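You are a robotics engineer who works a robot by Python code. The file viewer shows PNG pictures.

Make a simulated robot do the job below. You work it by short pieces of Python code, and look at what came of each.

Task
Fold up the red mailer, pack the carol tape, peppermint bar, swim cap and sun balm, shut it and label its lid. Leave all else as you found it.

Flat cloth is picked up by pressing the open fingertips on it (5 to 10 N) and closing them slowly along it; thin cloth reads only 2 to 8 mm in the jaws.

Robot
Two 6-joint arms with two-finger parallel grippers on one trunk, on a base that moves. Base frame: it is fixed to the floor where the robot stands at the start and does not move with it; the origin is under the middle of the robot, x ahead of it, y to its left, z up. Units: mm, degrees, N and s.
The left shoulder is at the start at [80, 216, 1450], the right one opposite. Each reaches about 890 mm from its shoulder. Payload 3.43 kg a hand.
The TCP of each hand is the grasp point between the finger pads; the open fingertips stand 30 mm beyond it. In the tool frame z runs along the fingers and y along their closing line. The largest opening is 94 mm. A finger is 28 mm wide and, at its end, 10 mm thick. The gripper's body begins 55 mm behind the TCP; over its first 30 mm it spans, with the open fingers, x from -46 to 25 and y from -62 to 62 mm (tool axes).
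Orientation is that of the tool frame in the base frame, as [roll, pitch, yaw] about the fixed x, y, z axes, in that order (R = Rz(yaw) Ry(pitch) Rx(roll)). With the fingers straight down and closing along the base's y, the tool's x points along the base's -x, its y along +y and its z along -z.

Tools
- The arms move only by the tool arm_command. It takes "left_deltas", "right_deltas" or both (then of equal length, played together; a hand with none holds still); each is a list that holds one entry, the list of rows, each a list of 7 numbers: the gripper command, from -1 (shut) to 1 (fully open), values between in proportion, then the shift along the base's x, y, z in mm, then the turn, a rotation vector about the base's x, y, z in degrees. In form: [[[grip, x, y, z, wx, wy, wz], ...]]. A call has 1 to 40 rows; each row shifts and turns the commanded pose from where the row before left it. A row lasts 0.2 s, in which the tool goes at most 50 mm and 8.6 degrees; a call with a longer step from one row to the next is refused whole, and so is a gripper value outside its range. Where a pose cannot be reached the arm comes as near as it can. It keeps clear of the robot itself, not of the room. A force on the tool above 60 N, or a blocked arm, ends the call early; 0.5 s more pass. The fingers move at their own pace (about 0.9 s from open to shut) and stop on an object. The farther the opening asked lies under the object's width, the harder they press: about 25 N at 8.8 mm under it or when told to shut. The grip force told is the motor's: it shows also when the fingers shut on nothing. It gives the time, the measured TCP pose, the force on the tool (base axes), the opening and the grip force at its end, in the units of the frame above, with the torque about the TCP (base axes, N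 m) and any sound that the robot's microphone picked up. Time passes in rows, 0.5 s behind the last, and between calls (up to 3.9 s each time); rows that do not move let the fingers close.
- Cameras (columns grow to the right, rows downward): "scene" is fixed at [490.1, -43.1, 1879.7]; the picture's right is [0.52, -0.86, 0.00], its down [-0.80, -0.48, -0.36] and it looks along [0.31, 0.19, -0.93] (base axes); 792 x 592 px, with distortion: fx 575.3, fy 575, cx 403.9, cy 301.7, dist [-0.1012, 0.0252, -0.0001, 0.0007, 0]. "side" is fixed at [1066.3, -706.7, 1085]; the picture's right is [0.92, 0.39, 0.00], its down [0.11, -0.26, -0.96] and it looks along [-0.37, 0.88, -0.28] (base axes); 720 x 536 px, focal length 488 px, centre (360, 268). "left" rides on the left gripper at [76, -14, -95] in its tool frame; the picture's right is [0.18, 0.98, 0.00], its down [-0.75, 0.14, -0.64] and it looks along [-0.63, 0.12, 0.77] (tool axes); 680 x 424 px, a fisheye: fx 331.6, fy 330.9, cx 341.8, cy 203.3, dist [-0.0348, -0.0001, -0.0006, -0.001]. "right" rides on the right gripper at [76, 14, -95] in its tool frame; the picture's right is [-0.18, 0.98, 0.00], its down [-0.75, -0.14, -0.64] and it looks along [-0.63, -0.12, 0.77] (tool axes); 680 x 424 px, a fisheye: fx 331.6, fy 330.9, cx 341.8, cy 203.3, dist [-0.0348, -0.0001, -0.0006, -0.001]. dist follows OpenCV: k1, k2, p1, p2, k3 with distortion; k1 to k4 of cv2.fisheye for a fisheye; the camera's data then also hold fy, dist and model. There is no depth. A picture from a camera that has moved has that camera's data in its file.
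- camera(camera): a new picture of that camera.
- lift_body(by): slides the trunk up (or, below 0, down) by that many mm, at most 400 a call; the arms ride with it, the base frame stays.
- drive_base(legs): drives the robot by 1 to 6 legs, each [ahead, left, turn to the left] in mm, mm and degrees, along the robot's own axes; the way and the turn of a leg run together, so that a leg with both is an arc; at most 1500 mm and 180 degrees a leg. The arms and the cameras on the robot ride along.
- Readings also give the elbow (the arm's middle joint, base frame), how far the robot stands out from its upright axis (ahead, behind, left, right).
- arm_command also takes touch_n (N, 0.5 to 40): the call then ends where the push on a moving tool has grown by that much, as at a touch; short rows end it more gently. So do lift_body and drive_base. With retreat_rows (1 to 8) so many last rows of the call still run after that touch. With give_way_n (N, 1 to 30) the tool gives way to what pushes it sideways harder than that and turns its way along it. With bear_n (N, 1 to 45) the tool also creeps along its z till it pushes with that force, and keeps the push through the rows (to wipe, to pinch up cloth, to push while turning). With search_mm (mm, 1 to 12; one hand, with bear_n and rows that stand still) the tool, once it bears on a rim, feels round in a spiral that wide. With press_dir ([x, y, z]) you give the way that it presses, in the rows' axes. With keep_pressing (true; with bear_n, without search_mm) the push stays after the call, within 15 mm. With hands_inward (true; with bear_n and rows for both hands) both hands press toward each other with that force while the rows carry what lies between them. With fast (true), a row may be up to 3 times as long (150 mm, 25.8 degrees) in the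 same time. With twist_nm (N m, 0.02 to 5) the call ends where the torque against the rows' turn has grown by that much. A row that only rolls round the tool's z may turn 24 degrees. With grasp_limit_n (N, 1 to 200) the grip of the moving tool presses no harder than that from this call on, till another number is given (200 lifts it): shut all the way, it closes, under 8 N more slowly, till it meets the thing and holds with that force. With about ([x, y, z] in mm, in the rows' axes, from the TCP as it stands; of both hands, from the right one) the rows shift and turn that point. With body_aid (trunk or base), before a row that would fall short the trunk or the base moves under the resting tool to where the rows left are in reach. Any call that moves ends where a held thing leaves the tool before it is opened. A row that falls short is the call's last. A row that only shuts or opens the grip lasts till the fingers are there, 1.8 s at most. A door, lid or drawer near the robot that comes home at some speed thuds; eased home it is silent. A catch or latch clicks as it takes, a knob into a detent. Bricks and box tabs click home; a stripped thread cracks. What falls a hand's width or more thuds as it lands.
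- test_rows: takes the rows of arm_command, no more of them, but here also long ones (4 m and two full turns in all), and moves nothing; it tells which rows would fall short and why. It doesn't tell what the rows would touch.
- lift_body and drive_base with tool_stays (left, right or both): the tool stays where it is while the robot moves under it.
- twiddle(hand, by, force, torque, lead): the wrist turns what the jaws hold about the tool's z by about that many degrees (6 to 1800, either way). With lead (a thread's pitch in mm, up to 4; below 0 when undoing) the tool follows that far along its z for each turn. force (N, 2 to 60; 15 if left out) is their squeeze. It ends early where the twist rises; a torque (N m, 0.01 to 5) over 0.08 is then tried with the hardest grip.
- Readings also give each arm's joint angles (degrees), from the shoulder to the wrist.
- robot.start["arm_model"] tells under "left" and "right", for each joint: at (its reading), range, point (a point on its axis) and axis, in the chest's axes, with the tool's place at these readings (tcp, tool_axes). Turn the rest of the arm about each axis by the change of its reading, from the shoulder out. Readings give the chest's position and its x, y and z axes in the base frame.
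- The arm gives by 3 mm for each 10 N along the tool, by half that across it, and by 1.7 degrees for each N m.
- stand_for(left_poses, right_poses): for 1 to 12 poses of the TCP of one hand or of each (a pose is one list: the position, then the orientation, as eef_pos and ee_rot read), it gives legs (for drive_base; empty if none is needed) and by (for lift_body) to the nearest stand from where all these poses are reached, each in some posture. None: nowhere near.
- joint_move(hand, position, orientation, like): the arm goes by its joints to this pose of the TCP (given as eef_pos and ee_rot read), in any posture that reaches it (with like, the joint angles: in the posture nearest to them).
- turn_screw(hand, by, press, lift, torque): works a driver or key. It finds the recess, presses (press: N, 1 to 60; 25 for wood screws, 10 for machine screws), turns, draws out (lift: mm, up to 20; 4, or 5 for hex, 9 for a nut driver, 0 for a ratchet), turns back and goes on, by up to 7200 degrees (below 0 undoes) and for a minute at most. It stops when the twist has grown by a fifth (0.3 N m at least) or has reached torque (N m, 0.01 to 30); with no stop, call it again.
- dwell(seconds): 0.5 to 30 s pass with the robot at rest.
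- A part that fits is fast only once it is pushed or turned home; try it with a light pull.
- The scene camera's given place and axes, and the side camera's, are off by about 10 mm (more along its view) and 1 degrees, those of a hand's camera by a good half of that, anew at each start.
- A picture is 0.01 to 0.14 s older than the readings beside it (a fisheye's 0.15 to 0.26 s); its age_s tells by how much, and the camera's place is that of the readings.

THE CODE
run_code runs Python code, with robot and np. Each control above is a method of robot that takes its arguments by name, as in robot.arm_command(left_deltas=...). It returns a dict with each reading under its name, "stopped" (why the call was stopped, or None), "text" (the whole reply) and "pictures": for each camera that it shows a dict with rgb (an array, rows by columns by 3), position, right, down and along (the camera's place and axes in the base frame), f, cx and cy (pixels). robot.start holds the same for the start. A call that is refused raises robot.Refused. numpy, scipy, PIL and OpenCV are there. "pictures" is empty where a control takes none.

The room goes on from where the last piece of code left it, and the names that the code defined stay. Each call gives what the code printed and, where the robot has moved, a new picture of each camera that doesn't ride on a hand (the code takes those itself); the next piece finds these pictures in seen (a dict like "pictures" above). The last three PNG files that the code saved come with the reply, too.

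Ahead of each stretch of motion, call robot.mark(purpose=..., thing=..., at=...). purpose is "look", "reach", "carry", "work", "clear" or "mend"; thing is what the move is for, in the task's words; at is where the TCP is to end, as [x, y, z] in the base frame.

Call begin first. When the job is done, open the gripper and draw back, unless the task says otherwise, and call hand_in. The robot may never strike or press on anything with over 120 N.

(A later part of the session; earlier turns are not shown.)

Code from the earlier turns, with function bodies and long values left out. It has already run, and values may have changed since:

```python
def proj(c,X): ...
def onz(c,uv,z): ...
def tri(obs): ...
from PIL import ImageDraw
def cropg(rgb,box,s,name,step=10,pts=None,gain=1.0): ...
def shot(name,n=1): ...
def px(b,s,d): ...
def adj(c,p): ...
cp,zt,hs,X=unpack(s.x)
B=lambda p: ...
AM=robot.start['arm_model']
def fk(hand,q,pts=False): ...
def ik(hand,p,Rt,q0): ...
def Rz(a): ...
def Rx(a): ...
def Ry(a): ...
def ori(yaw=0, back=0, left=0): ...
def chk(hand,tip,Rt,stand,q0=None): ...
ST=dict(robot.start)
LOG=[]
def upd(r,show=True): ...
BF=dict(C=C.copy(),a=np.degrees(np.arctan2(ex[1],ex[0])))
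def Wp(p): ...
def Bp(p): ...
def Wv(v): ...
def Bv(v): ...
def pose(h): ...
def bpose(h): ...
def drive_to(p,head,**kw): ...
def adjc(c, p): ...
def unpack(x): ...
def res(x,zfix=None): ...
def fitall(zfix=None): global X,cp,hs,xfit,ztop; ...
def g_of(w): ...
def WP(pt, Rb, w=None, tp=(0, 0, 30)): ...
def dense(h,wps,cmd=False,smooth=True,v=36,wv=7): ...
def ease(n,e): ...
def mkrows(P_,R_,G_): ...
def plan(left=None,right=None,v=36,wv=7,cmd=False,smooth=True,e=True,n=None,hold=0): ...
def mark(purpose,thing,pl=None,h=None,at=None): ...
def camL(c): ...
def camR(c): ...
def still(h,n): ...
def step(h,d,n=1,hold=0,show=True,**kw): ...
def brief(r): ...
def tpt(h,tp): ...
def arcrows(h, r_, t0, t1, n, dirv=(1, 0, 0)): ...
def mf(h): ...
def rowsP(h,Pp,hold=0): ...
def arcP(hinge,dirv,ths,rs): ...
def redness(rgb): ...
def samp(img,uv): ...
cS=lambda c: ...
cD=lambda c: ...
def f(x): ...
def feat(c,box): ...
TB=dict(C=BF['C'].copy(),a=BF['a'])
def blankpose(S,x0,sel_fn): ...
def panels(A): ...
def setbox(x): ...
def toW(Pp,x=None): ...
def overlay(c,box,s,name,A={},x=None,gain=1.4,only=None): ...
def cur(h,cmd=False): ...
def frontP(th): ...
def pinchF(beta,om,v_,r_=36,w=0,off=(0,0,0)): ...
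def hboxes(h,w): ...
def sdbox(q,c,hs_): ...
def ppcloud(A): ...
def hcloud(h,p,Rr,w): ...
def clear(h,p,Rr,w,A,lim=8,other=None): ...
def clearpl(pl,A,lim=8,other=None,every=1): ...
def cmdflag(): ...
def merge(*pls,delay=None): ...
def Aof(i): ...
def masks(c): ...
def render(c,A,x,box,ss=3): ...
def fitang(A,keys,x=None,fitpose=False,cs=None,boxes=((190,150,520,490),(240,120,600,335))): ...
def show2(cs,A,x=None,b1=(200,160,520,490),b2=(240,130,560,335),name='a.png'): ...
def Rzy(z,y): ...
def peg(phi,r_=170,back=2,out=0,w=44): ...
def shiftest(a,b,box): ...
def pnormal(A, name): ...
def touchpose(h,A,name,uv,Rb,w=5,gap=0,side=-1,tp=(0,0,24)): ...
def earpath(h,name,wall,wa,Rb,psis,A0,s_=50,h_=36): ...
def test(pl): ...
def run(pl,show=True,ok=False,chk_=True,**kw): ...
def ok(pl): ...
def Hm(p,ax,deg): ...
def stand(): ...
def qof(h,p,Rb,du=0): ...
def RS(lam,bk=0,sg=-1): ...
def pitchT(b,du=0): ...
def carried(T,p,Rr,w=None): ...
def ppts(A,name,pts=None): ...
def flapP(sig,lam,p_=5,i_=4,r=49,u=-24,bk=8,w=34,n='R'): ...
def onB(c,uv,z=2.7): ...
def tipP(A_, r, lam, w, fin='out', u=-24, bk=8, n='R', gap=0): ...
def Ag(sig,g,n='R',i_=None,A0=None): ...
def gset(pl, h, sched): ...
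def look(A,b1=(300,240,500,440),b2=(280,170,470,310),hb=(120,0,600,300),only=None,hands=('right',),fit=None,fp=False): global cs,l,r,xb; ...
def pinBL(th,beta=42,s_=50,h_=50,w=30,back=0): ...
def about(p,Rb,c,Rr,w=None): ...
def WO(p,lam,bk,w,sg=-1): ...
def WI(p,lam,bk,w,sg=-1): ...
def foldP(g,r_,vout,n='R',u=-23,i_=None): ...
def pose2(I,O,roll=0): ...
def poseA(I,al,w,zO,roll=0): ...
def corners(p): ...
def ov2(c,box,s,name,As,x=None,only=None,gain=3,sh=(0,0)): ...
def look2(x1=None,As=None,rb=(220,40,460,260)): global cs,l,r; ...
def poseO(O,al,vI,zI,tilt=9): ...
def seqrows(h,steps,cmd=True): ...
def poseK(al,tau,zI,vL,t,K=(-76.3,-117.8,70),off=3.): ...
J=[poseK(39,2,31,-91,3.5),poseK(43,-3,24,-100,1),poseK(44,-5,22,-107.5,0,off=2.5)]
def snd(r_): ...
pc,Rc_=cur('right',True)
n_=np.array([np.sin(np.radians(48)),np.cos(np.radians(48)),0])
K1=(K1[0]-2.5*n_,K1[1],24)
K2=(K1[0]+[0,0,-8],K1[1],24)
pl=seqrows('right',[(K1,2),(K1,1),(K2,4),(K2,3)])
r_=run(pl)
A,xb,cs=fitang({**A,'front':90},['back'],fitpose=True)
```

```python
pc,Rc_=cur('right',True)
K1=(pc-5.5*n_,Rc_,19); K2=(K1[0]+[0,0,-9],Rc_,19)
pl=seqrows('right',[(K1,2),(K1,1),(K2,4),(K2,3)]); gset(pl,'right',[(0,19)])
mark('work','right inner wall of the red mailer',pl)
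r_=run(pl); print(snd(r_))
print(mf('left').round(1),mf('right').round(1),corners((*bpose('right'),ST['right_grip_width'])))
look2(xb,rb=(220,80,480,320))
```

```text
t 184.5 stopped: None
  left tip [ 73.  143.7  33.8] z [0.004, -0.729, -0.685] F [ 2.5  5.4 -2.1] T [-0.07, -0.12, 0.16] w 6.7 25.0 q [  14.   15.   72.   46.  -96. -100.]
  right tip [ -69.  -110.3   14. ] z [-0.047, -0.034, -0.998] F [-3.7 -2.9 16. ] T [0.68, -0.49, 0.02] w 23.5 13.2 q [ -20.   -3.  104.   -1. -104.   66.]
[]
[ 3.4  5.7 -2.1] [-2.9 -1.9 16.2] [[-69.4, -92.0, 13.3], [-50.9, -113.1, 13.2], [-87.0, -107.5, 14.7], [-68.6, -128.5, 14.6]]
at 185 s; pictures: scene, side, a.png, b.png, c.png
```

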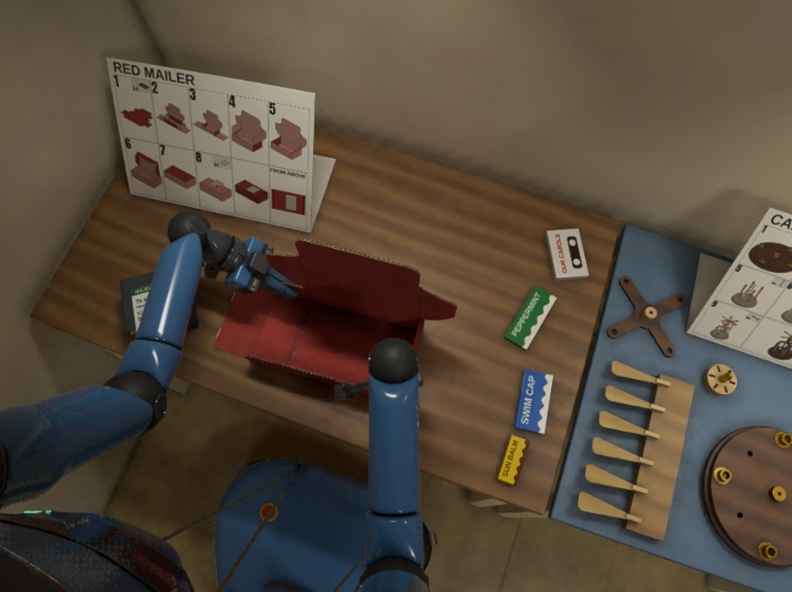

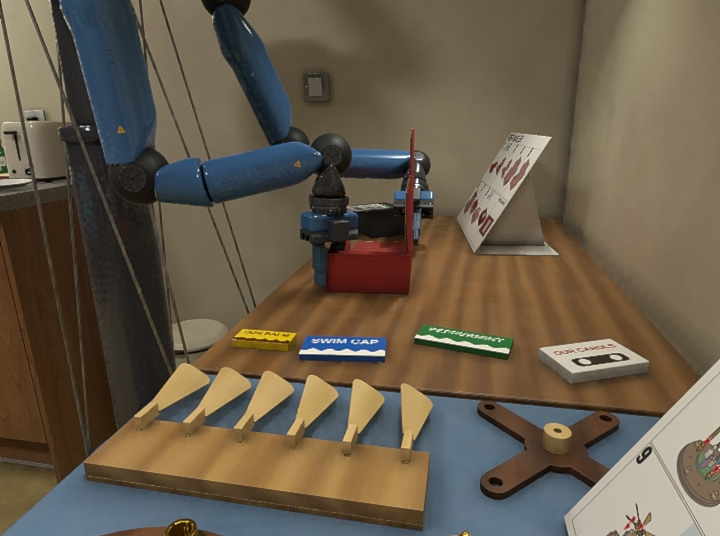

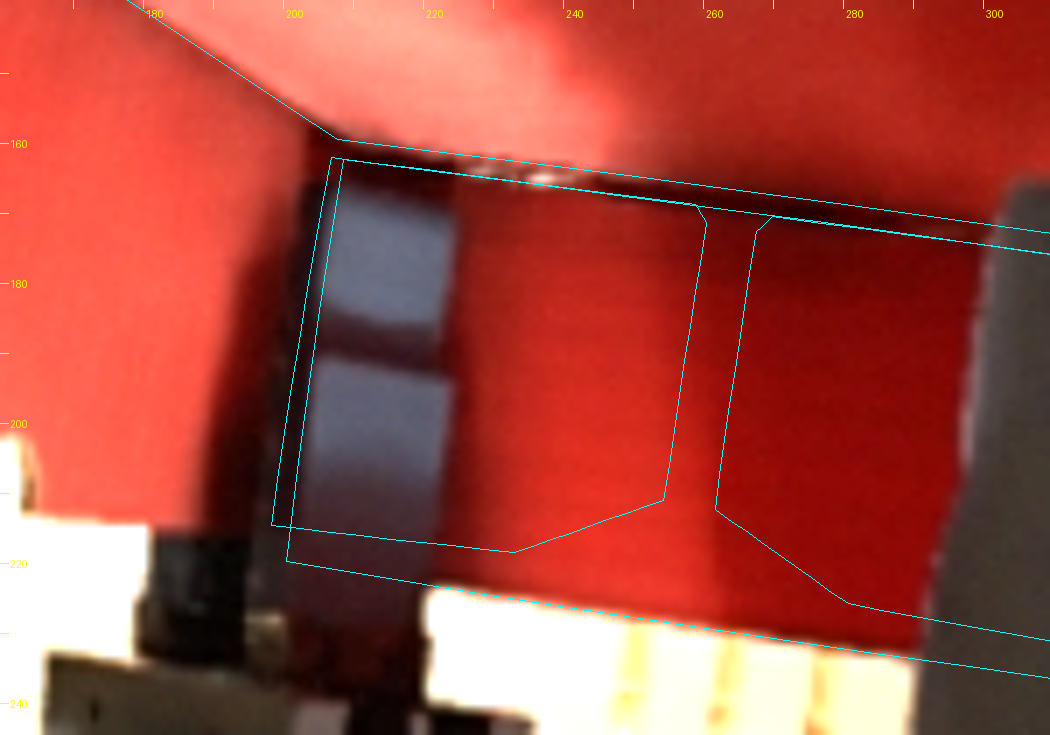

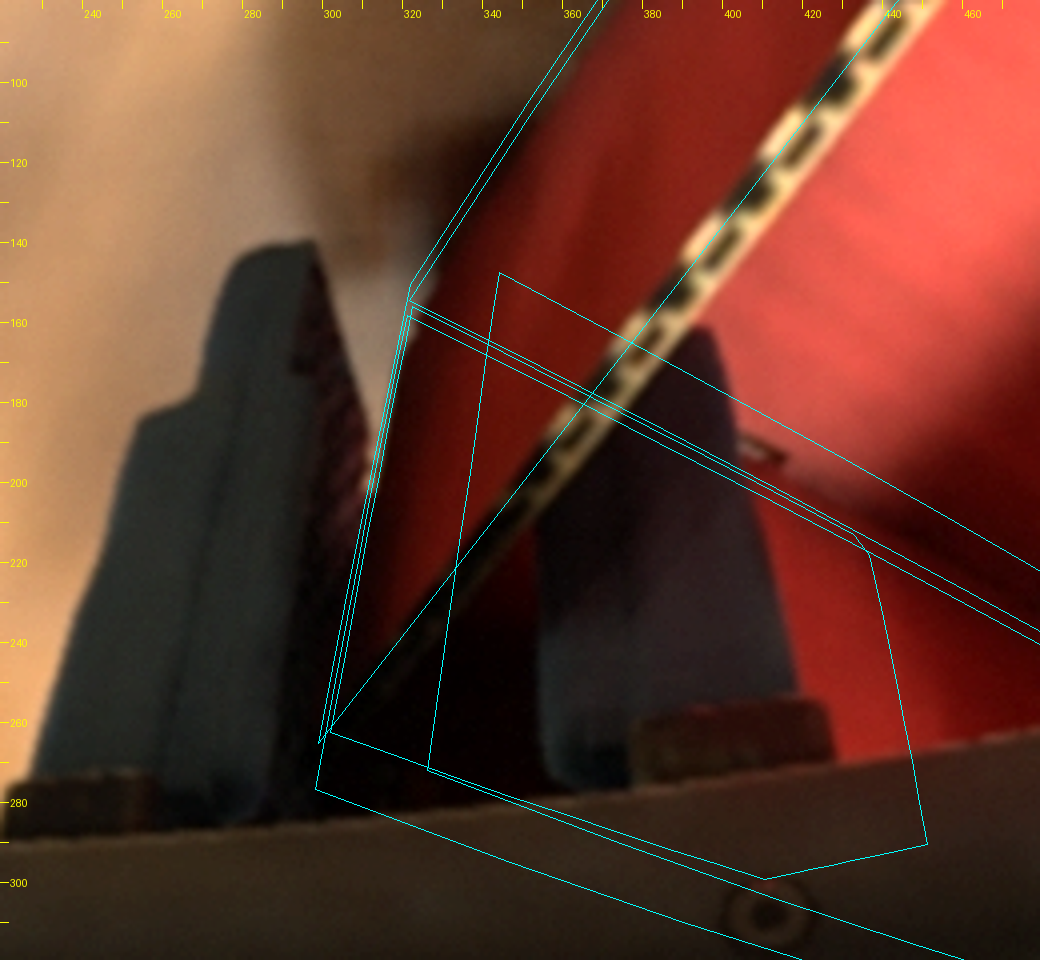

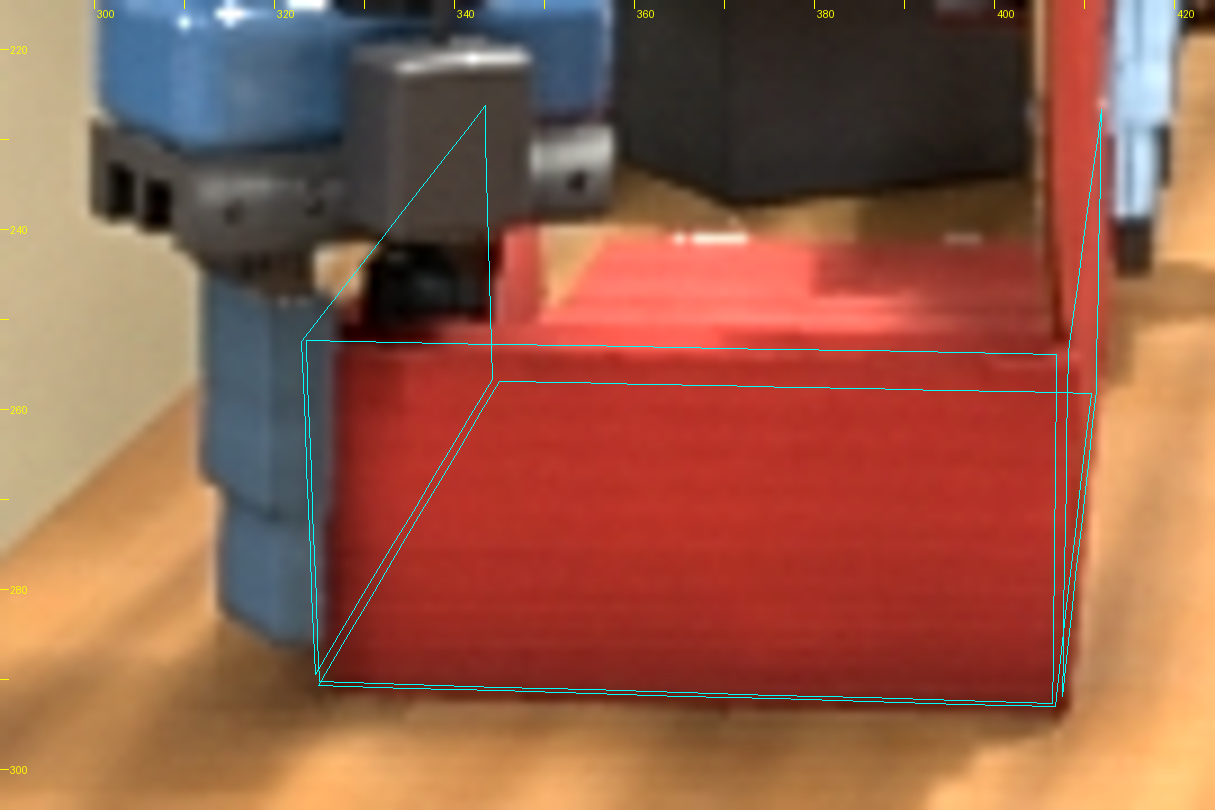

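```python
r=camR(shot('right',6)); l=camL(shot('left',6)); S_=cS(shot('scene',6))
cropg(r['rgb'],(385,160,560,290),8,'a.png',gain=3.2)
cropg(l['rgb'],(200,145,310,190),13,'b.png',gain=3.5)
cropg(S_['rgb'],(385,305,435,355),18,'c.png',gain=3.5)
for uv in[(404,186),(416,193),(410,195),(404,191)]: print(uv,(Rz(-(xb[2]-BF['x'][2]))@(onB(r,uv,2.7)-np.r_[(Rz(-BF['x'][2])@np.r_[xb[:2]-BF['x'][:2],0])[:2],0])).round(1))
print(LOG[-1].keys())
```

```text
(404, 186) [ -30.8 -111.8    2.7]
(416, 193) [ -22.5 -112.1    2.7]
(410, 195) [ -24.5 -115.     2.7]
(404, 191) [ -28.9 -114.5    2.7]
dict_keys(['stopped', 'text', 't', 'left_eef_pos', 'left_ee_rot', 'left_ft_force', 'left_mean force', 'left_wrist_torque', 'left_grip_width', 'left_grip_force', 'left_joint angles', 'left_elbow', 'right_eef_pos', 'right_ee_rot', 'right_ft_force', 'right_mean force', 'right_wrist_torque', 'right_grip_width', 'right_grip_force', 'right_joint angles', 'right_elbow', "right joints allow a turn about the tool's z of", 'trunk travel left (down, up)', 'robot x, y, heading', 'stands out', 'chest position', 'chest axes'])
at 185 s; pictures: a.png, b.png, c.png
```

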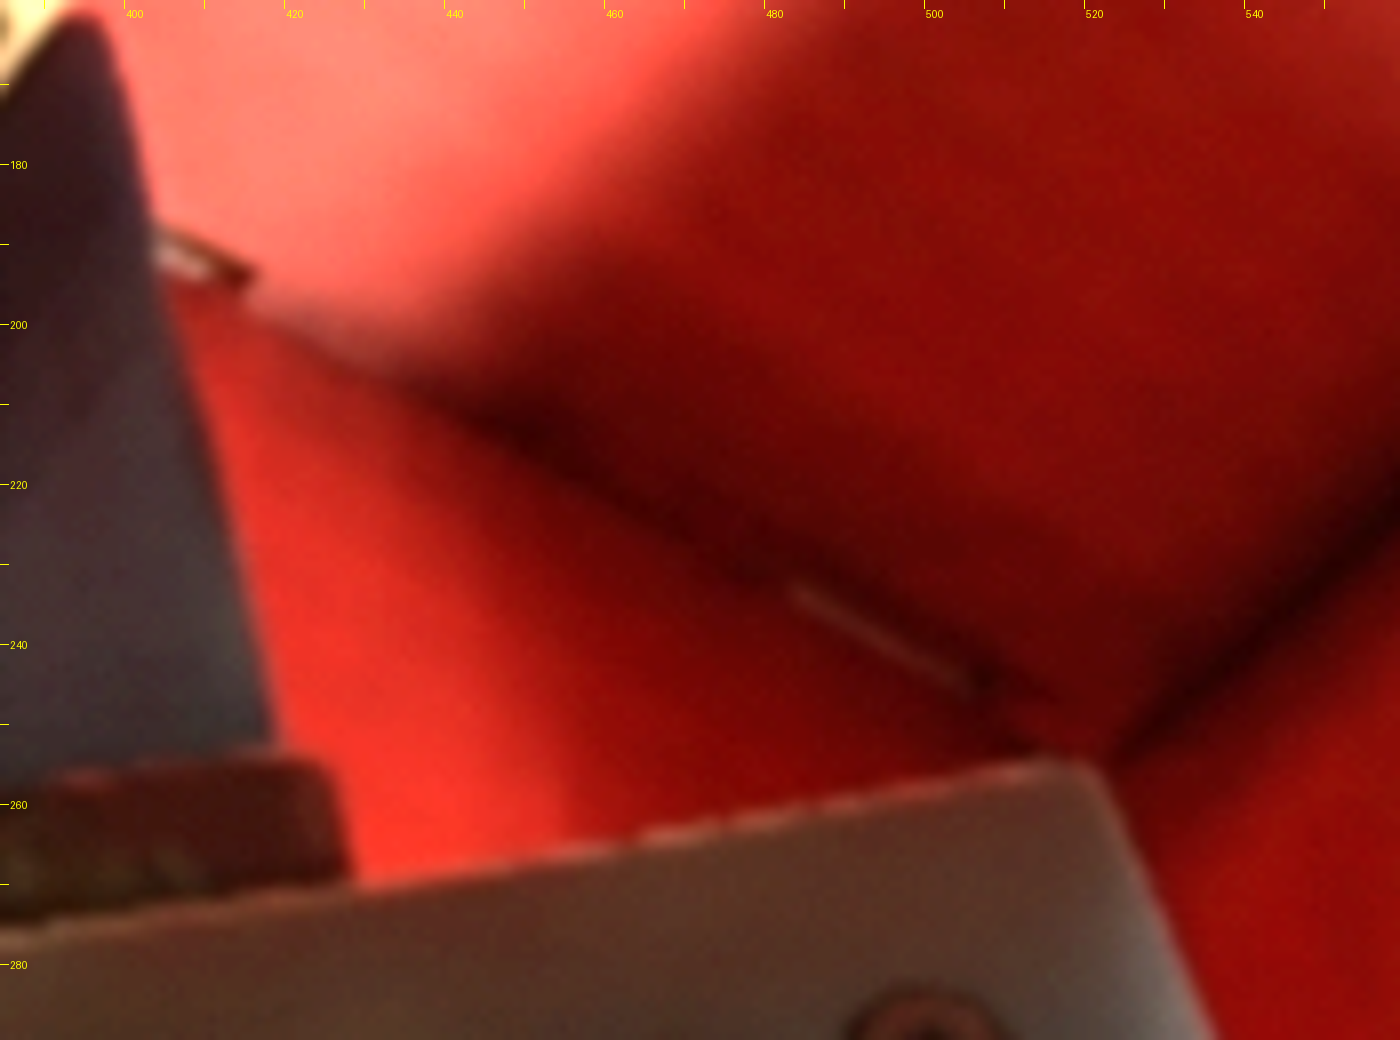

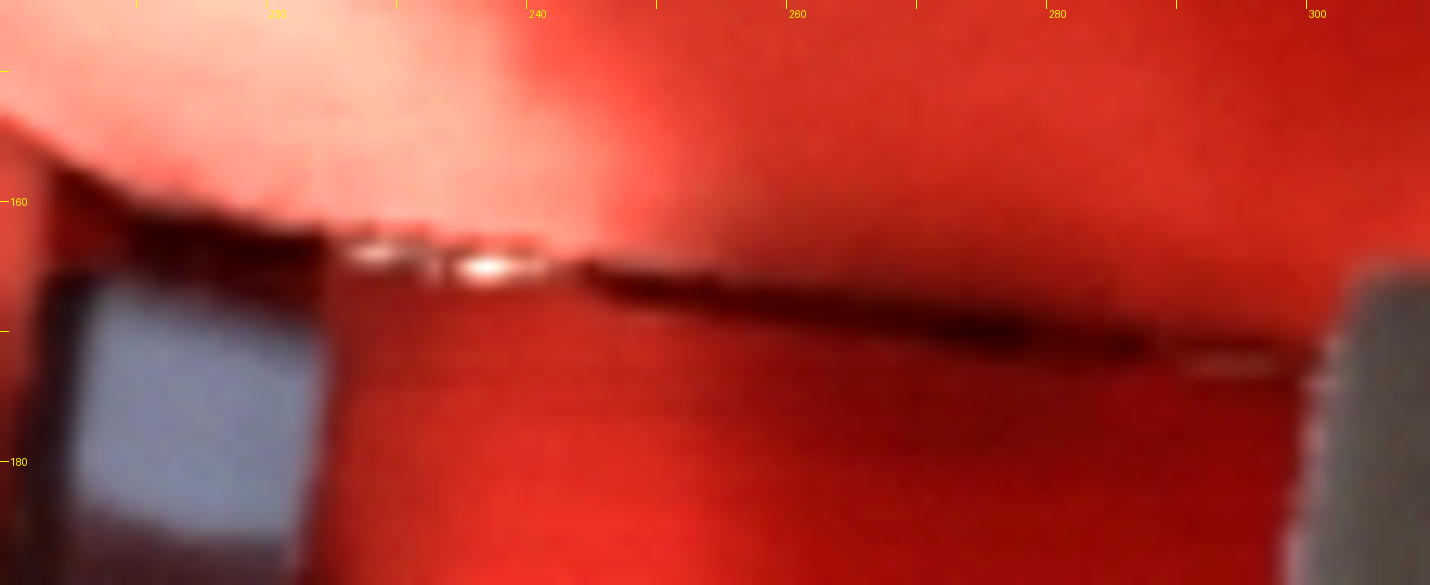

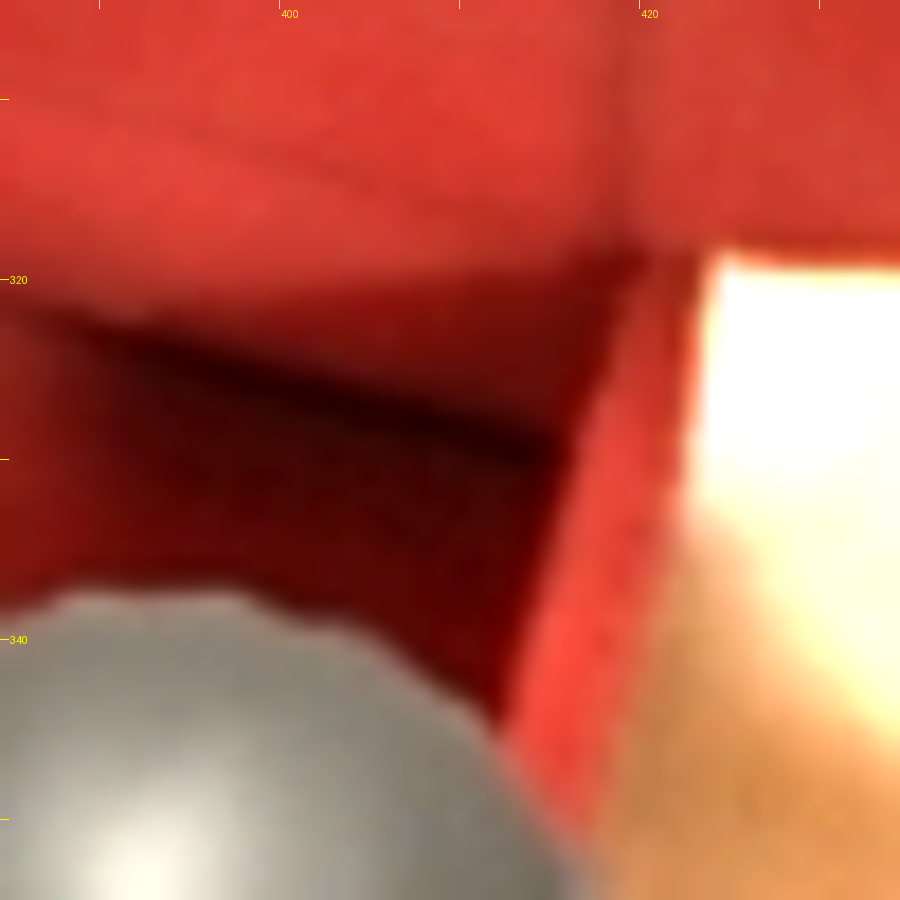

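```python
setbox(xb)
A=Ag(90,180,i_=118); A.update(front=92,back=89,eFR=90,eBR=90)
oth=('right',*bpose('right'),23.5); print(oth[1].round(1))
res_=[]
for uc in(10,20,30,40):
  for yw in(0,-20,-35,-50,-70,-90):
    for ln in(15,20,25,30):
      for bk in(-8,0,8):
        Rb=ori(yw,bk,ln); p=WP((uc,-114,80),Rb,0)
        c=[x for x in clear('left',p[0],Rb,5,{k:v for k,v in A.items()},40,oth) if not(x[1][:3] in('tip','fin') and x[2] in('pR','iR','sR','eBR','eFR'))]
        res_.append((c[0][0] if c else 40,ln,uc,yw,bk,c[:2]))
for ln in(15,20,25,30):
    for x in sorted([x for x in res_ if x[1]==ln],key=lambda x:-x[0])[:4]: print(x)
```

```text
[ -70.6 -105.6   43.9]
(-8, 15, 30, -35, 0, [(-8, 'body', 'other.wrist'), (-6, 'wrist', 'tuck')])
(-9, 15, 30, -90, 0, [(-9, 'body', 'other.wrist'), (-2, 'body', 'lid')])
(-10, 15, 30, -50, 0, [(-10, 'body', 'other.wrist'), (-6, 'wrist', 'tuck')])
(-10, 15, 30, -70, 0, [(-10, 'body', 'other.wrist'), (-6, 'body', 'lid')])
(-6, 20, 30, -50, 0, [(-6, 'body', 'other.wrist'), (-6, 'wrist', 'tuck')])
(-7, 20, 30, -70, 0, [(-7, 'body', 'other.wrist'), (-6, 'body', 'lid')])
(-7, 20, 30, -90, 0, [(-7, 'body', 'other.wrist'), (-2, 'body', 'lid')])
(-7, 20, 40, -90, 8, [(-7, 'body', 'other.wrist'), (-2, 'body', 'other.ring')])
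(-2, 25, 30, -90, 0, [(-2, 'body', 'lid'), (-1, 'body', 'other.wrist')])
(-4, 25, 40, -35, 8, [(-4, 'body', 'other.wrist'), (-1, 'body', 'lid')])
(-4, 25, 40, -50, 8, [(-4, 'body', 'lid'), (-2, 'body', 'other.wrist')])
(-4, 25, 40, -90, 8, [(-4, 'body', 'other.wrist'), (-2, 'body', 'lid')])
(-1, 30, 40, -35, 8, [(-1, 'body', 'lid'), (1, 'body', 'other.wrist')])
(-2, 30, 10, -90, -8, [(-2, 'wrist', 'tuck'), (-1, 'body', 'other.wrist')])
(-2, 30, 30, -90, 0, [(-2, 'body', 'lid'), (1, 'body', 'other.wrist')])
(-3, 30, 20, -50, 0, [(-3, 'body', 'other.wrist'), (1, 'wrist', 'tuck')])
at 185 s; pictures: none, as the robot has not moved
```

```python
p_,R_,pts=fk('right',np.array(ST['right_joint angles']),True)[:3]
print([(R_.T@(x-p_)).round() for x in pts])
D_=cD(shot('side',2)); im=cropg(D_['rgb'],(280,110,400,290),5,'a.png',gain=1.8); d=ImageDraw.Draw(im)
p0,R0_=bpose('right')
for z_,rad in((-55,25),(-100,30),(-136,30),(-170,25),(-200,32),(-235,32)):
    q=np.array([p0+R0_@[rad*np.cos(t),rad*np.sin(t),z_] for t in np.linspace(0,6.3,30)]); uv=(proj(D_,toW(q))-[280,110]+.5)*5; d.line([tuple(x) for x in uv],fill='cyan')
im.save('a.png')
```

```text
[array([ 139., -334., -627.]), array([ 138., -328., -526.]), array([ 139., -327., -417.]), array([ 128., -290., -164.]), array([  85., -191., -152.]), array([   0.,    0., -205.]), array([   0.,   -0., -135.])]
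at 185 s; pictures: a.png
```

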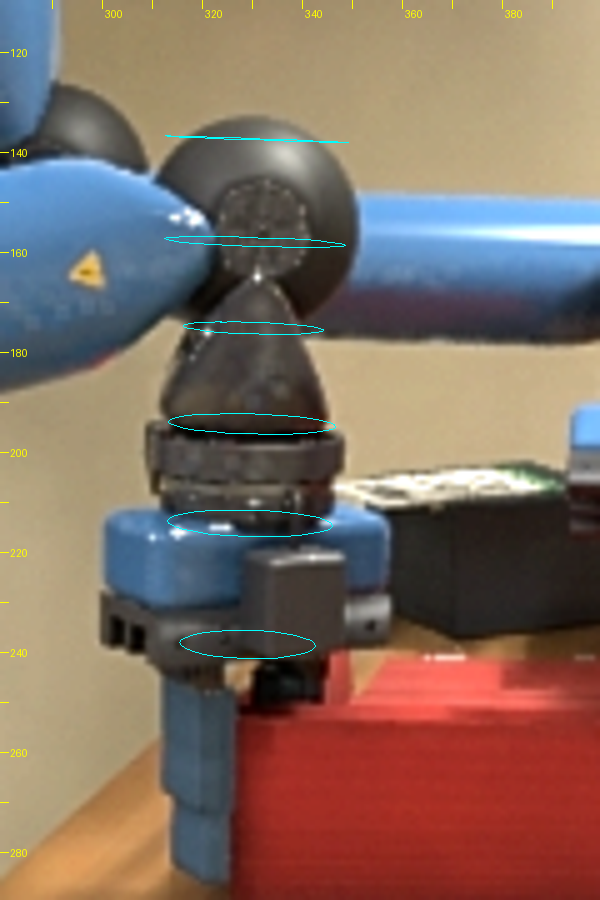

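```python
_hb=hboxes
def hboxes(h,w):
    B=_hb(h,w); B.pop('ring'); B.pop('wrist'); return B
def sdround(q):
    rr=np.hypot(q[:,0],q[:,1]); out={}
    for k,(rad,z0,z1) in dict(ring=(35,-136,-100),cone=(28,-180,-136)).items():
        d=np.c_[rr-rad,np.abs(q[:,2]-(z0+z1)/2)-(z1-z0)/2]; out[k]=np.linalg.norm(np.maximum(d,0),axis=1)+np.minimum(d.max(1),0)
    out['ball']=np.linalg.norm(q-[0,0,-205],axis=1)-38; return out
_t=np.linspace(0,2*np.pi,36,endpoint=False)
_RC=dict(ring=np.array([(35*np.cos(t),35*np.sin(t),z) for t in _t for z in np.linspace(-136,-100,7)]),cone=np.array([(28*np.cos(t),28*np.sin(t),z) for t in _t for z in np.linspace(-180,-136,7)]),
         ball=np.array([(38*np.cos(t)*np.cos(f),38*np.sin(t)*np.cos(f),-205+38*np.sin(f)) for t in _t for f in np.linspace(-1.5,1.5,15)]))
def hcloud(h,p,Rr,w):
    o={}
    for k,(c,hs_) in hboxes(h,w).items():
        g=np.stack(np.meshgrid(*[np.linspace(-x,x,max(2,int(x/3)+1)) for x in hs_]),-1).reshape(-1,3); g=g[(np.abs(np.abs(g)-hs_)<1e-6).any(1)]; o[k]=(g+c)@Rr.T+p
    for k,g in _RC.items(): o[k]=g@Rr.T+p
    return o
def clear(h,p,Rr,w,A,lim=8,other=None):
    res=[]; HB=hboxes(h,w); cl=ppcloud(A) if A is not None else {}
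    if other is not None: cl.update({'other.'+k:v for k,v in hcloud(*other).items()})
    for n,Q in cl.items():
        q=(Q-p)@Rr; ds={k:sdbox(q,*b).min() for k,b in HB.items()}; ds.update({k:v.min() for k,v in sdround(q).items()})
        k=min(ds,key=ds.get); d=ds[k]-(0 if n.startswith('other') else 1.3)
        if d<lim: res.append((round(float(d)),k,n))
    z,k=min((v[:,2].min(),k) for k,v in hcloud(h,p,Rr,w).items())
    if z<lim: res.append((round(float(z)),k,'table'))
    return sorted(res)
res_=[]
for uc in(15,25,35):
  for yw in(-25,-45,-70,-90):
    for ln in(15,20,25,30):
      for bk in(-5,0,6):
        Rb=ori(yw,bk,ln); p=WP((uc,-114,80),Rb,0)
        c=[x for x in clear('left',p[0],Rb,5,A,40,oth) if not(x[1][:3] in('tip','fin') and x[2] in('pR','iR','sR','eBR','eFR'))]
        res_.append((c[0][0] if c else 40,ln,uc,yw,bk,c[:2]))
for ln in(15,20,25,30):
    for x in sorted([x for x in res_ if x[1]==ln],key=lambda x:-x[0])[:3]: print(x)
```

```text
(3, 15, 25, -90, 0, [(3, 'body', 'lid'), (3, 'body', 'wR')])
(2, 15, 15, -90, -5, [(2, 'body', 'lid'), (2, 'body', 'other.ring')])
(1, 15, 35, -90, 6, [(1, 'body', 'lid'), (2, 'body', 'wR')])
(5, 20, 15, -25, -5, [(5, 'conn', 'lid'), (6, 'ball', 'tuck')])
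(5, 20, 25, -25, 0, [(5, 'conn', 'lid'), (6, 'cam', 'other.cone')])
(3, 20, 15, -25, 0, [(3, 'body', 'other.ring'), (3, 'cam', 'other.cone')])
(5, 25, 15, -25, -5, [(5, 'conn', 'lid'), (6, 'ball', 'tuck')])
(5, 25, 25, -25, 0, [(5, 'conn', 'lid'), (11, 'body', 'other.ring')])
(4, 25, 35, -25, 6, [(4, 'conn', 'lid'), (8, 'cam', 'other.ring')])
(6, 30, 15, -25, -5, [(6, 'conn', 'lid'), (7, 'ball', 'tuck')])
(5, 30, 25, -25, 0, [(5, 'conn', 'lid'), (11, 'body', 'other.ring')])
(4, 30, 35, -25, 6, [(4, 'conn', 'lid'), (10, 'body', 'other.ring')])
at 185 s; pictures: none, as the robot has not moved
```

```python
p0,R0_=cur('left')
RPs=ori(-28,0,23)
wl=[(p0-32*R0_[:,2]+[0,8,0],R0_,None),WP((62,205,75),ori(-85,0,42)),WP((14,165,108),ori(-65,0,34)),WP((12,20,108),ori(-32,0,25)),WP((20,-80,98),RPs),WP((23,-111,84),RPs)]
plL=gset(plan(left=wl,v=38,wv=7),'left',[(0,26),(5,0)])
g=g_of(26)
plL['rows']['left']=[[g,0,0,0,0,0,0]]+plL['rows']['left']; P_,R_,G_=plL['sm']['left']; plL['sm']['left']=(np.r_[P_[:1],P_],np.r_[R_[:1],R_],np.r_[G_[:1],G_])
print(len(plL['rows']['left']),ok(plL)); clearpl(plL,A,12)
```

```text
left hand would fall short: row 16, 17 (row 16: the arm would meet the other arm; short by 19.0 mm and 0.0 degrees; the last pose is in reach with the
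17 False
left 0 [ 75. 143.  34.] [(-5, 'fing+', 'eBL'), (9, 'conn', 'wL')]
left 1 [ 75. 143.  34.] [(-5, 'fing+', 'eBL'), (9, 'conn', 'wL')]
left 2 [ 76. 157.  43.] [(6, 'fing+', 'eBL')]
left 3 [ 73. 187.  63.] [(7, 'tip+', 'eBL')]
left 9 [ 13. 119. 108.] [(11, 'body', 'wL')]
left 15 [ 20. -79.  98.] [(10, 'conn', 'lid')]
left 16 [  22. -101.   89.] [(7, 'body', 'other.ring'), (8, 'conn', 'lid'), (11, 'tip-', 'iR'), (11, 'tip-', 'pR')]
left 17 [  23. -111.   84.] [(2, 'tip+', 'iR'), (2, 'tip+', 'pR'), (7, 'body', 'other.ring'), (7, 'conn', 'lid'), (9, 'tip-', 'sR')]
at 185 s; pictures: scene, side
```

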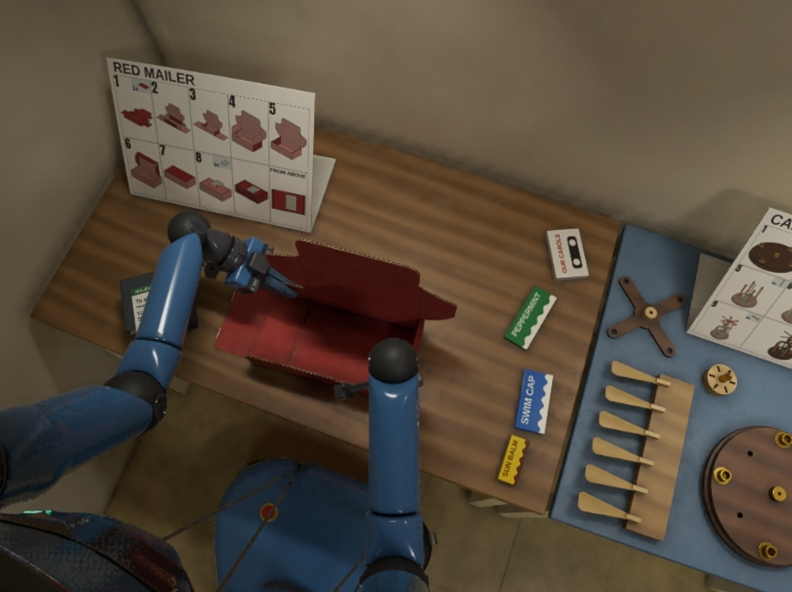

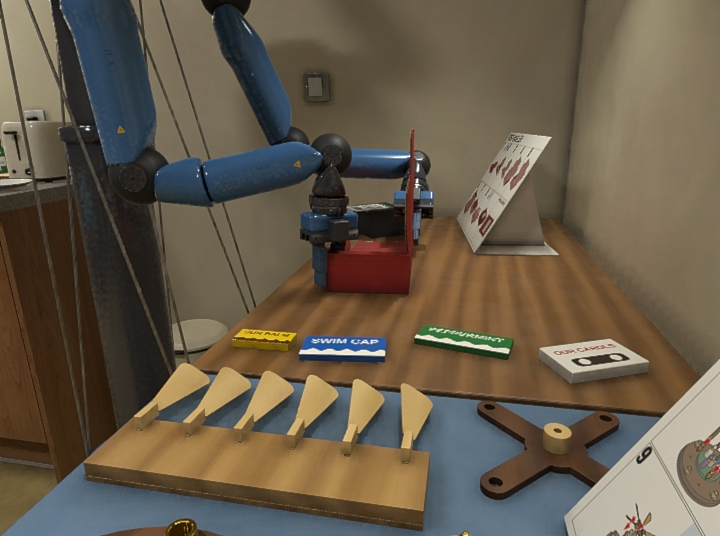

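```python
def rowpre(pl,h,w,n=1):
    g=-1. if w<=0 else g_of(w); pl['rows'][h]=[[g,0,0,0,0,0,0] for _ in range(n)]+pl['rows'][h]; P_,R_,G_=pl['sm'][h]
    pl['sm'][h]=(np.r_[np.repeat(P_[:1],n,0),P_],np.r_[np.repeat(R_[:1],n,0),R_],np.r_[G_[:1],[g]*(n-1),[g],G_[1:]]); return pl
tpS=(0,12.5,18)
for ln in(55,60,65):
  for yw in(-10,-20):
    RPs=ori(yw,0,ln)
    wl=[(p0-32*R0_[:,2]+[0,8,0],R0_,None),WP((60,208,75),ori(-85,0,46)),WP((10,160,112),ori(-60,0,50)),WP((14,10,108),ori(yw-8,0,ln)),WP((21,-95,96),RPs,0,tpS),WP((22,-111,84),RPs,0,tpS),WP((22,-111,70),RPs,0,tpS)]
    plL=rowpre(gset(plan(left=wl,v=38,wv=7),'left',[(0,26),(5,0)]),'left',26)
    print(ln,yw,len(plL['rows']['left']),ok(plL),qof('left',*wl[-2][:2]),clear('left',*wl[-2][:2],5,A,40,oth)[:8])
```

```text
55 -10 19 True (array([-20.,   9.,  85.,  51., -73.,   8.]), 0) [(-2, 'tip+', 'pR'), (-2, 'tip+', 'sR'), (0, 'tip+', 'iR'), (7, 'cam', 'other.cam'), (8, 'tip+', 'eBR'), (10, 'conn', 'lid'), (15, 'cam', 'other.brk'), (15, 'fing-', 'other.body')]
55 -20 17 True (array([-20.,   9.,  85.,  51., -73.,  -2.]), 0) [(-4, 'tip+', 'pR'), (-2, 'tip+', 'iR'), (-2, 'tip+', 'sR'), (7, 'cam', 'other.cam'), (9, 'tip+', 'eBR'), (11, 'fing-', 'other.body'), (12, 'body', 'other.ring'), (12, 'conn', 'lid')]
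60 -10 19 True (array([-19.,   9.,  83.,  58., -71.,   3.]), 0) [(-2, 'tip+', 'pR'), (-1, 'tip+', 'sR'), (0, 'tip+', 'iR'), (7, 'cam', 'other.cam'), (9, 'tip+', 'eBR'), (10, 'conn', 'lid'), (15, 'fing-', 'other.body'), (20, 'cam', 'other.brk')]
60 -20 18 True (array([-19.,   8.,  83.,  58., -71.,  -7.]), 0) [(-3, 'tip+', 'pR'), (-2, 'tip+', 'iR'), (-2, 'tip+', 'sR'), (10, 'tip+', 'eBR'), (11, 'cam', 'other.cam'), (11, 'fing-', 'other.body'), (12, 'conn', 'lid'), (16, 'body', 'other.ring')]
65 -10 19 True (array([-18.,   8.,  80.,  64., -70.,  -2.]), 0) [(-1, 'tip+', 'pR'), (0, 'tip+', 'iR'), (0, 'tip+', 'sR'), (9, 'tip+', 'eBR'), (10, 'conn', 'lid'), (11, 'cam', 'other.cam'), (16, 'fing-', 'other.body'), (24, 'ball', 'wL')]
65 -20 18 True (array([-18.,   8.,  80.,  64., -70., -12.]), 0) [(-3, 'tip+', 'pR'), (-2, 'tip+', 'iR'), (-2, 'tip+', 'sR'), (11, 'fing-', 'other.body'), (11, 'tip+', 'eBR'), (12, 'conn', 'lid'), (15, 'cam', 'other.cam'), (20, 'body', 'other.ring')]
at 185 s; pictures: scene, side
```

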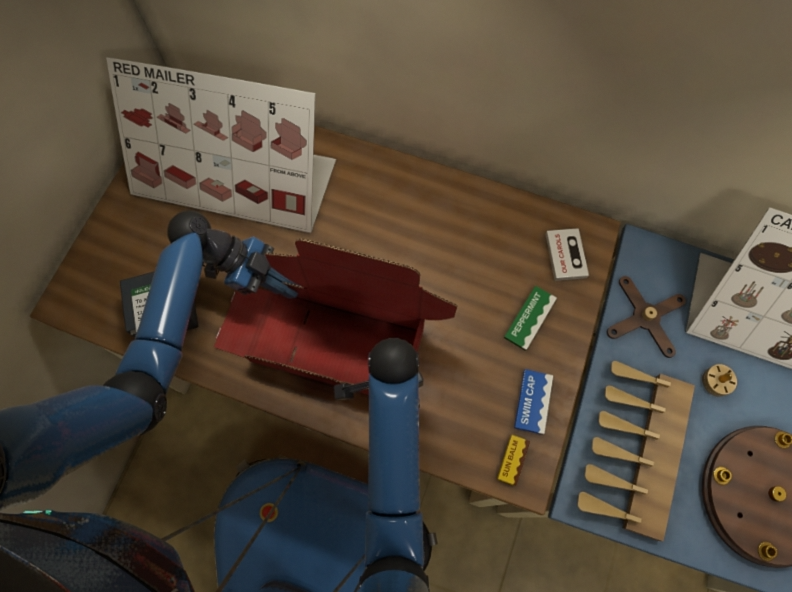

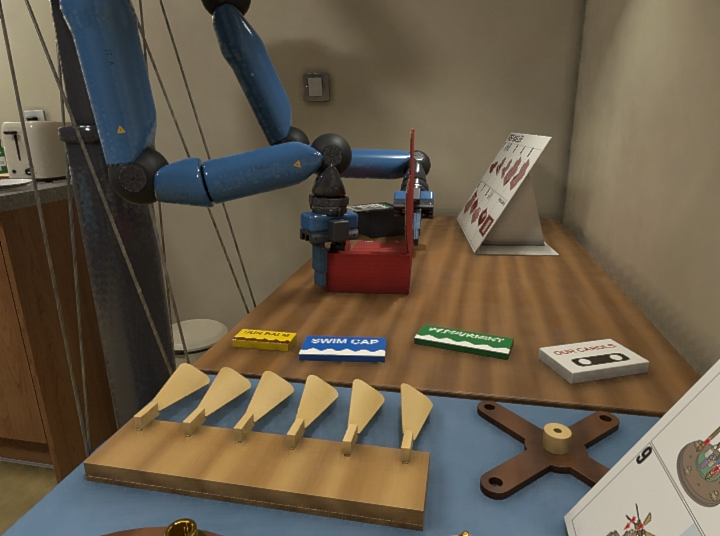

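```python
print(AM['left']['range'])
tpS=(0,12.5,20)
for ln in(80,86,90):
  for yw in(-5,-15,-25):
    RPs=ori(yw,0,ln)
    wl=[(p0-32*R0_[:,2]+[0,8,0],R0_,None),WP((60,208,75),ori(-85,0,48)),WP((10,165,110),ori(-60,0,58)),WP((14,15,105),ori(yw-8,0,ln-5)),WP((21,-92,94),RPs,0,tpS),WP((22,-111,84),RPs,0,tpS),WP((22,-111,70),RPs,0,tpS)]
    plL=rowpre(gset(plan(left=wl,v=38,wv=7),'left',[(0,26),(5,0)]),'left',26)
    print(ln,yw,len(plL['rows']['left']),ok(plL),qof('left',*wl[-2][:2]),clear('left',*wl[-2][:2],5,A,30,oth)[:8])
```

```text
[[-107.0, 107.0], [-66.0, 124.0], [0.0, 0.0], [2.0, 147.0], [-164.0, 164.0], [-115.0, 115.0], [-172.0, 172.0]]
80 -5 20 True (array([-15.,   9.,  69.,  83., -70., -14.]), 0) [(0, 'tip+', 'pR'), (2, 'tip+', 'iR'), (4, 'tip+', 'sR'), (10, 'conn', 'lid'), (11, 'tip+', 'eBR'), (18, 'fing-', 'other.body'), (19, 'ball', 'wL'), (23, 'cam', 'other.cam')]
80 -15 19 True (array([-15.,   9.,  69.,  83., -70., -24.]), 0) [(-2, 'tip+', 'pR'), (-1, 'tip+', 'iR'), (1, 'tip+', 'sR'), (11, 'conn', 'lid'), (12, 'tip+', 'eBR'), (14, 'fing-', 'other.body'), (15, 'cam', 'front'), (21, 'ball', 'wL')]
80 -25 18 True (array([-15.,   9.,  69.,  84., -70., -34.]), 0) [(-3, 'tip+', 'pR'), (-2, 'tip+', 'iR'), (-1, 'tip+', 'sR'), (2, 'cam', 'front'), (10, 'fing-', 'other.body'), (13, 'conn', 'lid'), (13, 'tip+', 'eBR'), (17, 'body', 'back')]
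86 -5 20 True (array([-14.,  11.,  63.,  91., -72., -21.]), 0) [(1, 'tip+', 'pR'), (2, 'tip+', 'iR'), (5, 'tip+', 'sR'), (10, 'conn', 'lid'), (12, 'tip+', 'eBR'), (18, 'conn', 'back'), (18, 'fing-', 'other.body'), (19, 'ball', 'wL')]
86 -15 19 True (array([-14.,  10.,  63.,  91., -72., -31.]), 0) [(-2, 'tip+', 'pR'), (-1, 'tip+', 'iR'), (2, 'tip+', 'sR'), (4, 'cam', 'front'), (11, 'conn', 'lid'), (13, 'tip+', 'eBR'), (14, 'fing-', 'other.body'), (21, 'ball', 'wL')]
86 -25 18 True (array([-14.,  10.,  63.,  91., -72., -41.]), 0) [(-3, 'cam', 'front'), (-3, 'tip+', 'pR'), (-2, 'tip+', 'iR'), (0, 'tip+', 'sR'), (10, 'fing-', 'other.body'), (13, 'conn', 'lid'), (14, 'tip+', 'eBR'), (17, 'body', 'back')]
90 -5 21 True (array([-14.,  12.,  58.,  96., -74., -26.]), 0) [(1, 'tip+', 'pR'), (2, 'tip+', 'iR'), (5, 'tip+', 'sR'), (10, 'conn', 'lid'), (12, 'tip+', 'eBR'), (13, 'cam', 'front'), (13, 'conn', 'back'), (18, 'fing-', 'other.body')]
90 -15 19 True (array([-14.,  12.,  58.,  96., -73., -36.]), 0) [(-2, 'cam', 'front'), (-2, 'tip+', 'pR'), (-1, 'tip+', 'iR'), (3, 'tip+', 'sR'), (11, 'conn', 'lid'), (14, 'fing-', 'other.body'), (14, 'tip+', 'eBR'), (20, 'conn', 'back')]
90 -25 18 True (array([-14.,  11.,  58.,  96., -73., -46.]), 0) [(-6, 'cam', 'front'), (-3, 'tip+', 'pR'), (-2, 'tip+', 'iR'), (1, 'tip+', 'sR'), (10, 'fing-', 'other.body'), (13, 'conn', 'lid'), (14, 'tip+', 'eBR'), (17, 'body', 'back')]
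at 185 s; pictures: scene, side
```

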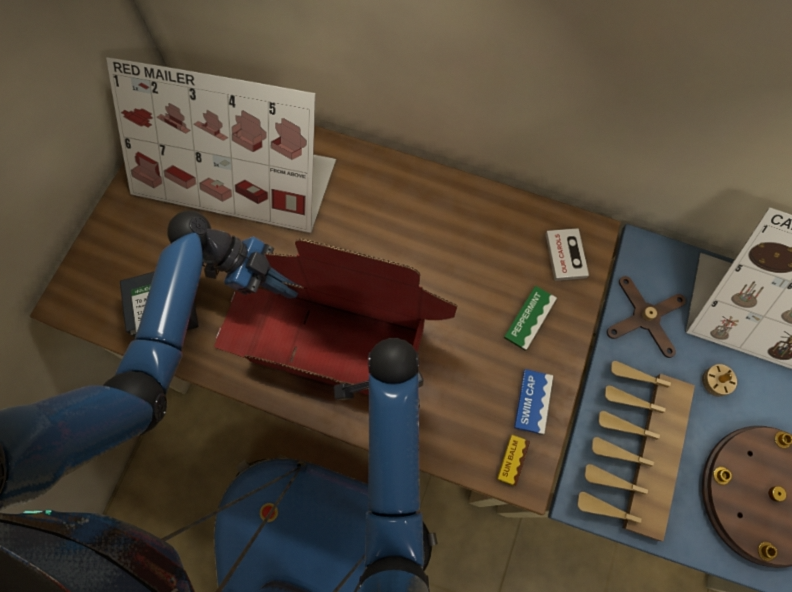

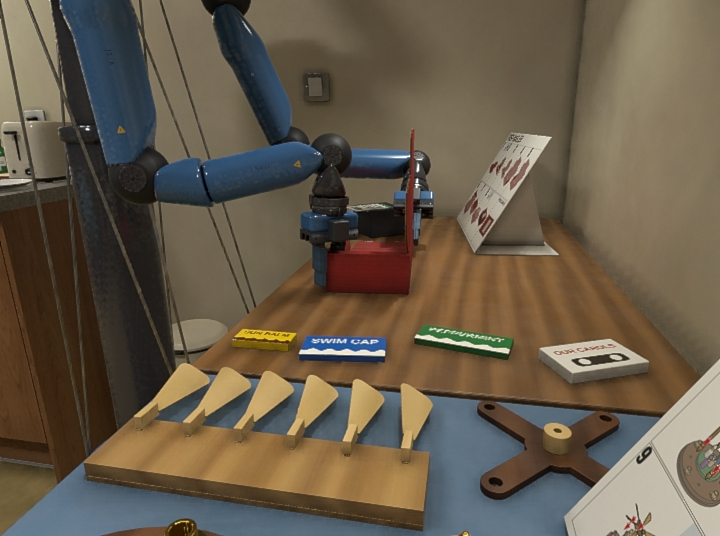

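```python
RPs=ori(0,0,85); tpS=(0,12.5,18)
wl=[(p0-32*R0_[:,2]+[0,8,0],R0_,None),WP((58,208,76),ori(-82,0,49)),WP((10,165,108),ori(-52,0,60)),WP((13,15,112),ori(-12,0,78)),WP((20,-88,94),RPs,0,tpS),WP((21,-111,85),RPs,0,tpS)]
plL=rowpre(gset(plan(left=wl,v=38,wv=7.5),'left',[(0,26),(5,0)]),'left',26)
print(len(plL['rows']['left']),ok(plL)); clearpl(plL,A,14)
Ps,Rs,_=plL['sm']['left']; q0=np.array(ST['left_joint angles']); st=stand(); hd=ST['robot x, y, heading'][2]-BF['a']
for i in range(0,len(Ps),4):
    pp=Rz(-hd)@(Ps[i]-np.array([st[0],st[1],st[2]-zt])); q0,e=ik('left',pp,Rz(-hd)@Rs[i],q0); pts=fk('left',q0,True)[2]
    print(i,[(Rz(hd)@pts[k]+[st[0],st[1],st[2]-zt]).round() for k in(3,5)])
```

```text
19 True
left 0 [ 75. 143.  34.] [(-5, 'fing+', 'eBL'), (9, 'conn', 'wL')]
left 1 [ 75. 143.  34.] [(6, 'fing+', 'eBL'), (9, 'conn', 'wL')]
left 2 [ 76. 157.  44.] [(6, 'fing+', 'eBL')]
left 3 [ 72. 189.  64.] [(7, 'tip+', 'eBL')]
left 16 [ 17. -51. 110.] [(14, 'conn', 'lid')]
left 17 [ 19. -89. 107.] [(12, 'conn', 'lid')]
left 18 [  21. -114.  101.] [(7, 'tip+', 'pR'), (8, 'tip+', 'iR'), (11, 'conn', 'lid'), (13, 'tip+', 'sR')]
left 19 [  21. -124.   96.] [(3, 'tip+', 'pR'), (4, 'tip+', 'iR'), (7, 'tip+', 'sR'), (11, 'conn', 'lid'), (12, 'tip+', 'eBR')]
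0 [array([-232.,  257.,  247.]), array([ 78., 314., 195.])]
4 [array([-244.,  276.,  244.]), array([ 56., 386., 231.])]
8 [array([-289.,  259.,  231.]), array([ 10., 370., 227.])]
12 [array([-295.,  245.,  229.]), array([ 17., 303., 186.])]
16 [array([-287.,  224.,  231.]), array([ 17., 182., 143.])]
at 185 s; pictures: scene, side
```

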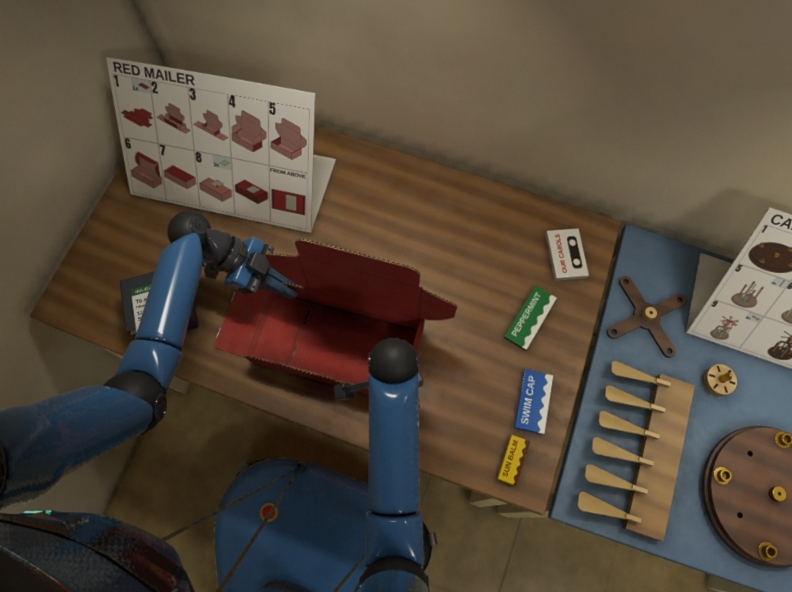

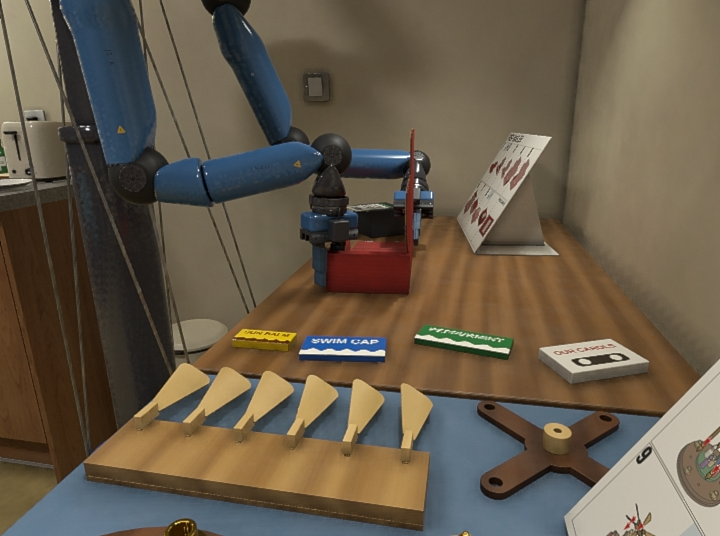

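```python
_S=cS(shot('scene',1))
_top=[np.ravel(onz(_S,uv,TB['C'][2]+62)) for uv in[(120,280),(177,265),(186,315),(178,334),(138,345),(126,331)]]
DISP=np.array([a+(b-a)*t-[0,0,dz] for a,b in zip(_top,_top[1:]+_top[:1]) for t in np.linspace(0,1,25) for dz in(0,20,40,60)]+[a*(1-s_)+(_top[3]+(_top[4]-_top[3])*t)*s_ for t in np.linspace(0,1,12) for s_ in np.linspace(0,1,14) for a in[_top[1]+(_top[0]-_top[1])*t]])
def dispclear(pl,h):
    Q=np.array([Bp(x) for x in DISP]); out=[]
    for p,Rr,g in zip(*pl['sm'][h]):
        q=(Q-p)@Rr; out.append(min([sdbox(q,*b).min() for b in hboxes(h,(g+1)*47).values()]+[v.min() for v in sdround(q).values()]))
    return np.round(out)
dc=dispclear(plL,'left'); print(dc)
assert dc.min()>15
mark('reach','right inner wall of the red mailer',plL)
run(plL)
print(Bv(ST['right_ft_force']).round(1),tpt('left',tpS).round(1))
A=look(A,b1=(300,240,500,440),b2=(280,110,470,310),hb=(140,20,540,300),only=['base','front','back','sR','pR','iR'],hands=('left','right'),fit=['back'])
```

```text
[ 50.  50.  40.  27.  23.  28.  34.  38.  42.  50.  61.  78.  94.  92.  96. 109. 132. 160. 180. 188.]
t 190.5 stopped: None
  left tip [  19.2 -127.8   95.7] z [0.002, -0.997, -0.078] F [ 0.4 -0.1 -1. ] T [0.01, 0.01, -0.02] w 0.0 19.6 q [-15.  11.  63.  91. -71. -16.]
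  right tip [ -72.  -106.5   13.4] z [-0.046, -0.032, -0.998] F [-1.  -1.6 14.6] T [0.6, -0.55, 0.0] w 23.2 12.6 q [ -20.   -3.  104.   -1. -104.   66.]
[-1.  -1.6 14.6] [  19.1 -114.8   84.2]
{'back': 89.9} [-16.1, 15.4, 4.1]
at 191 s; pictures: scene, side, a.png, b.png, c.png
```

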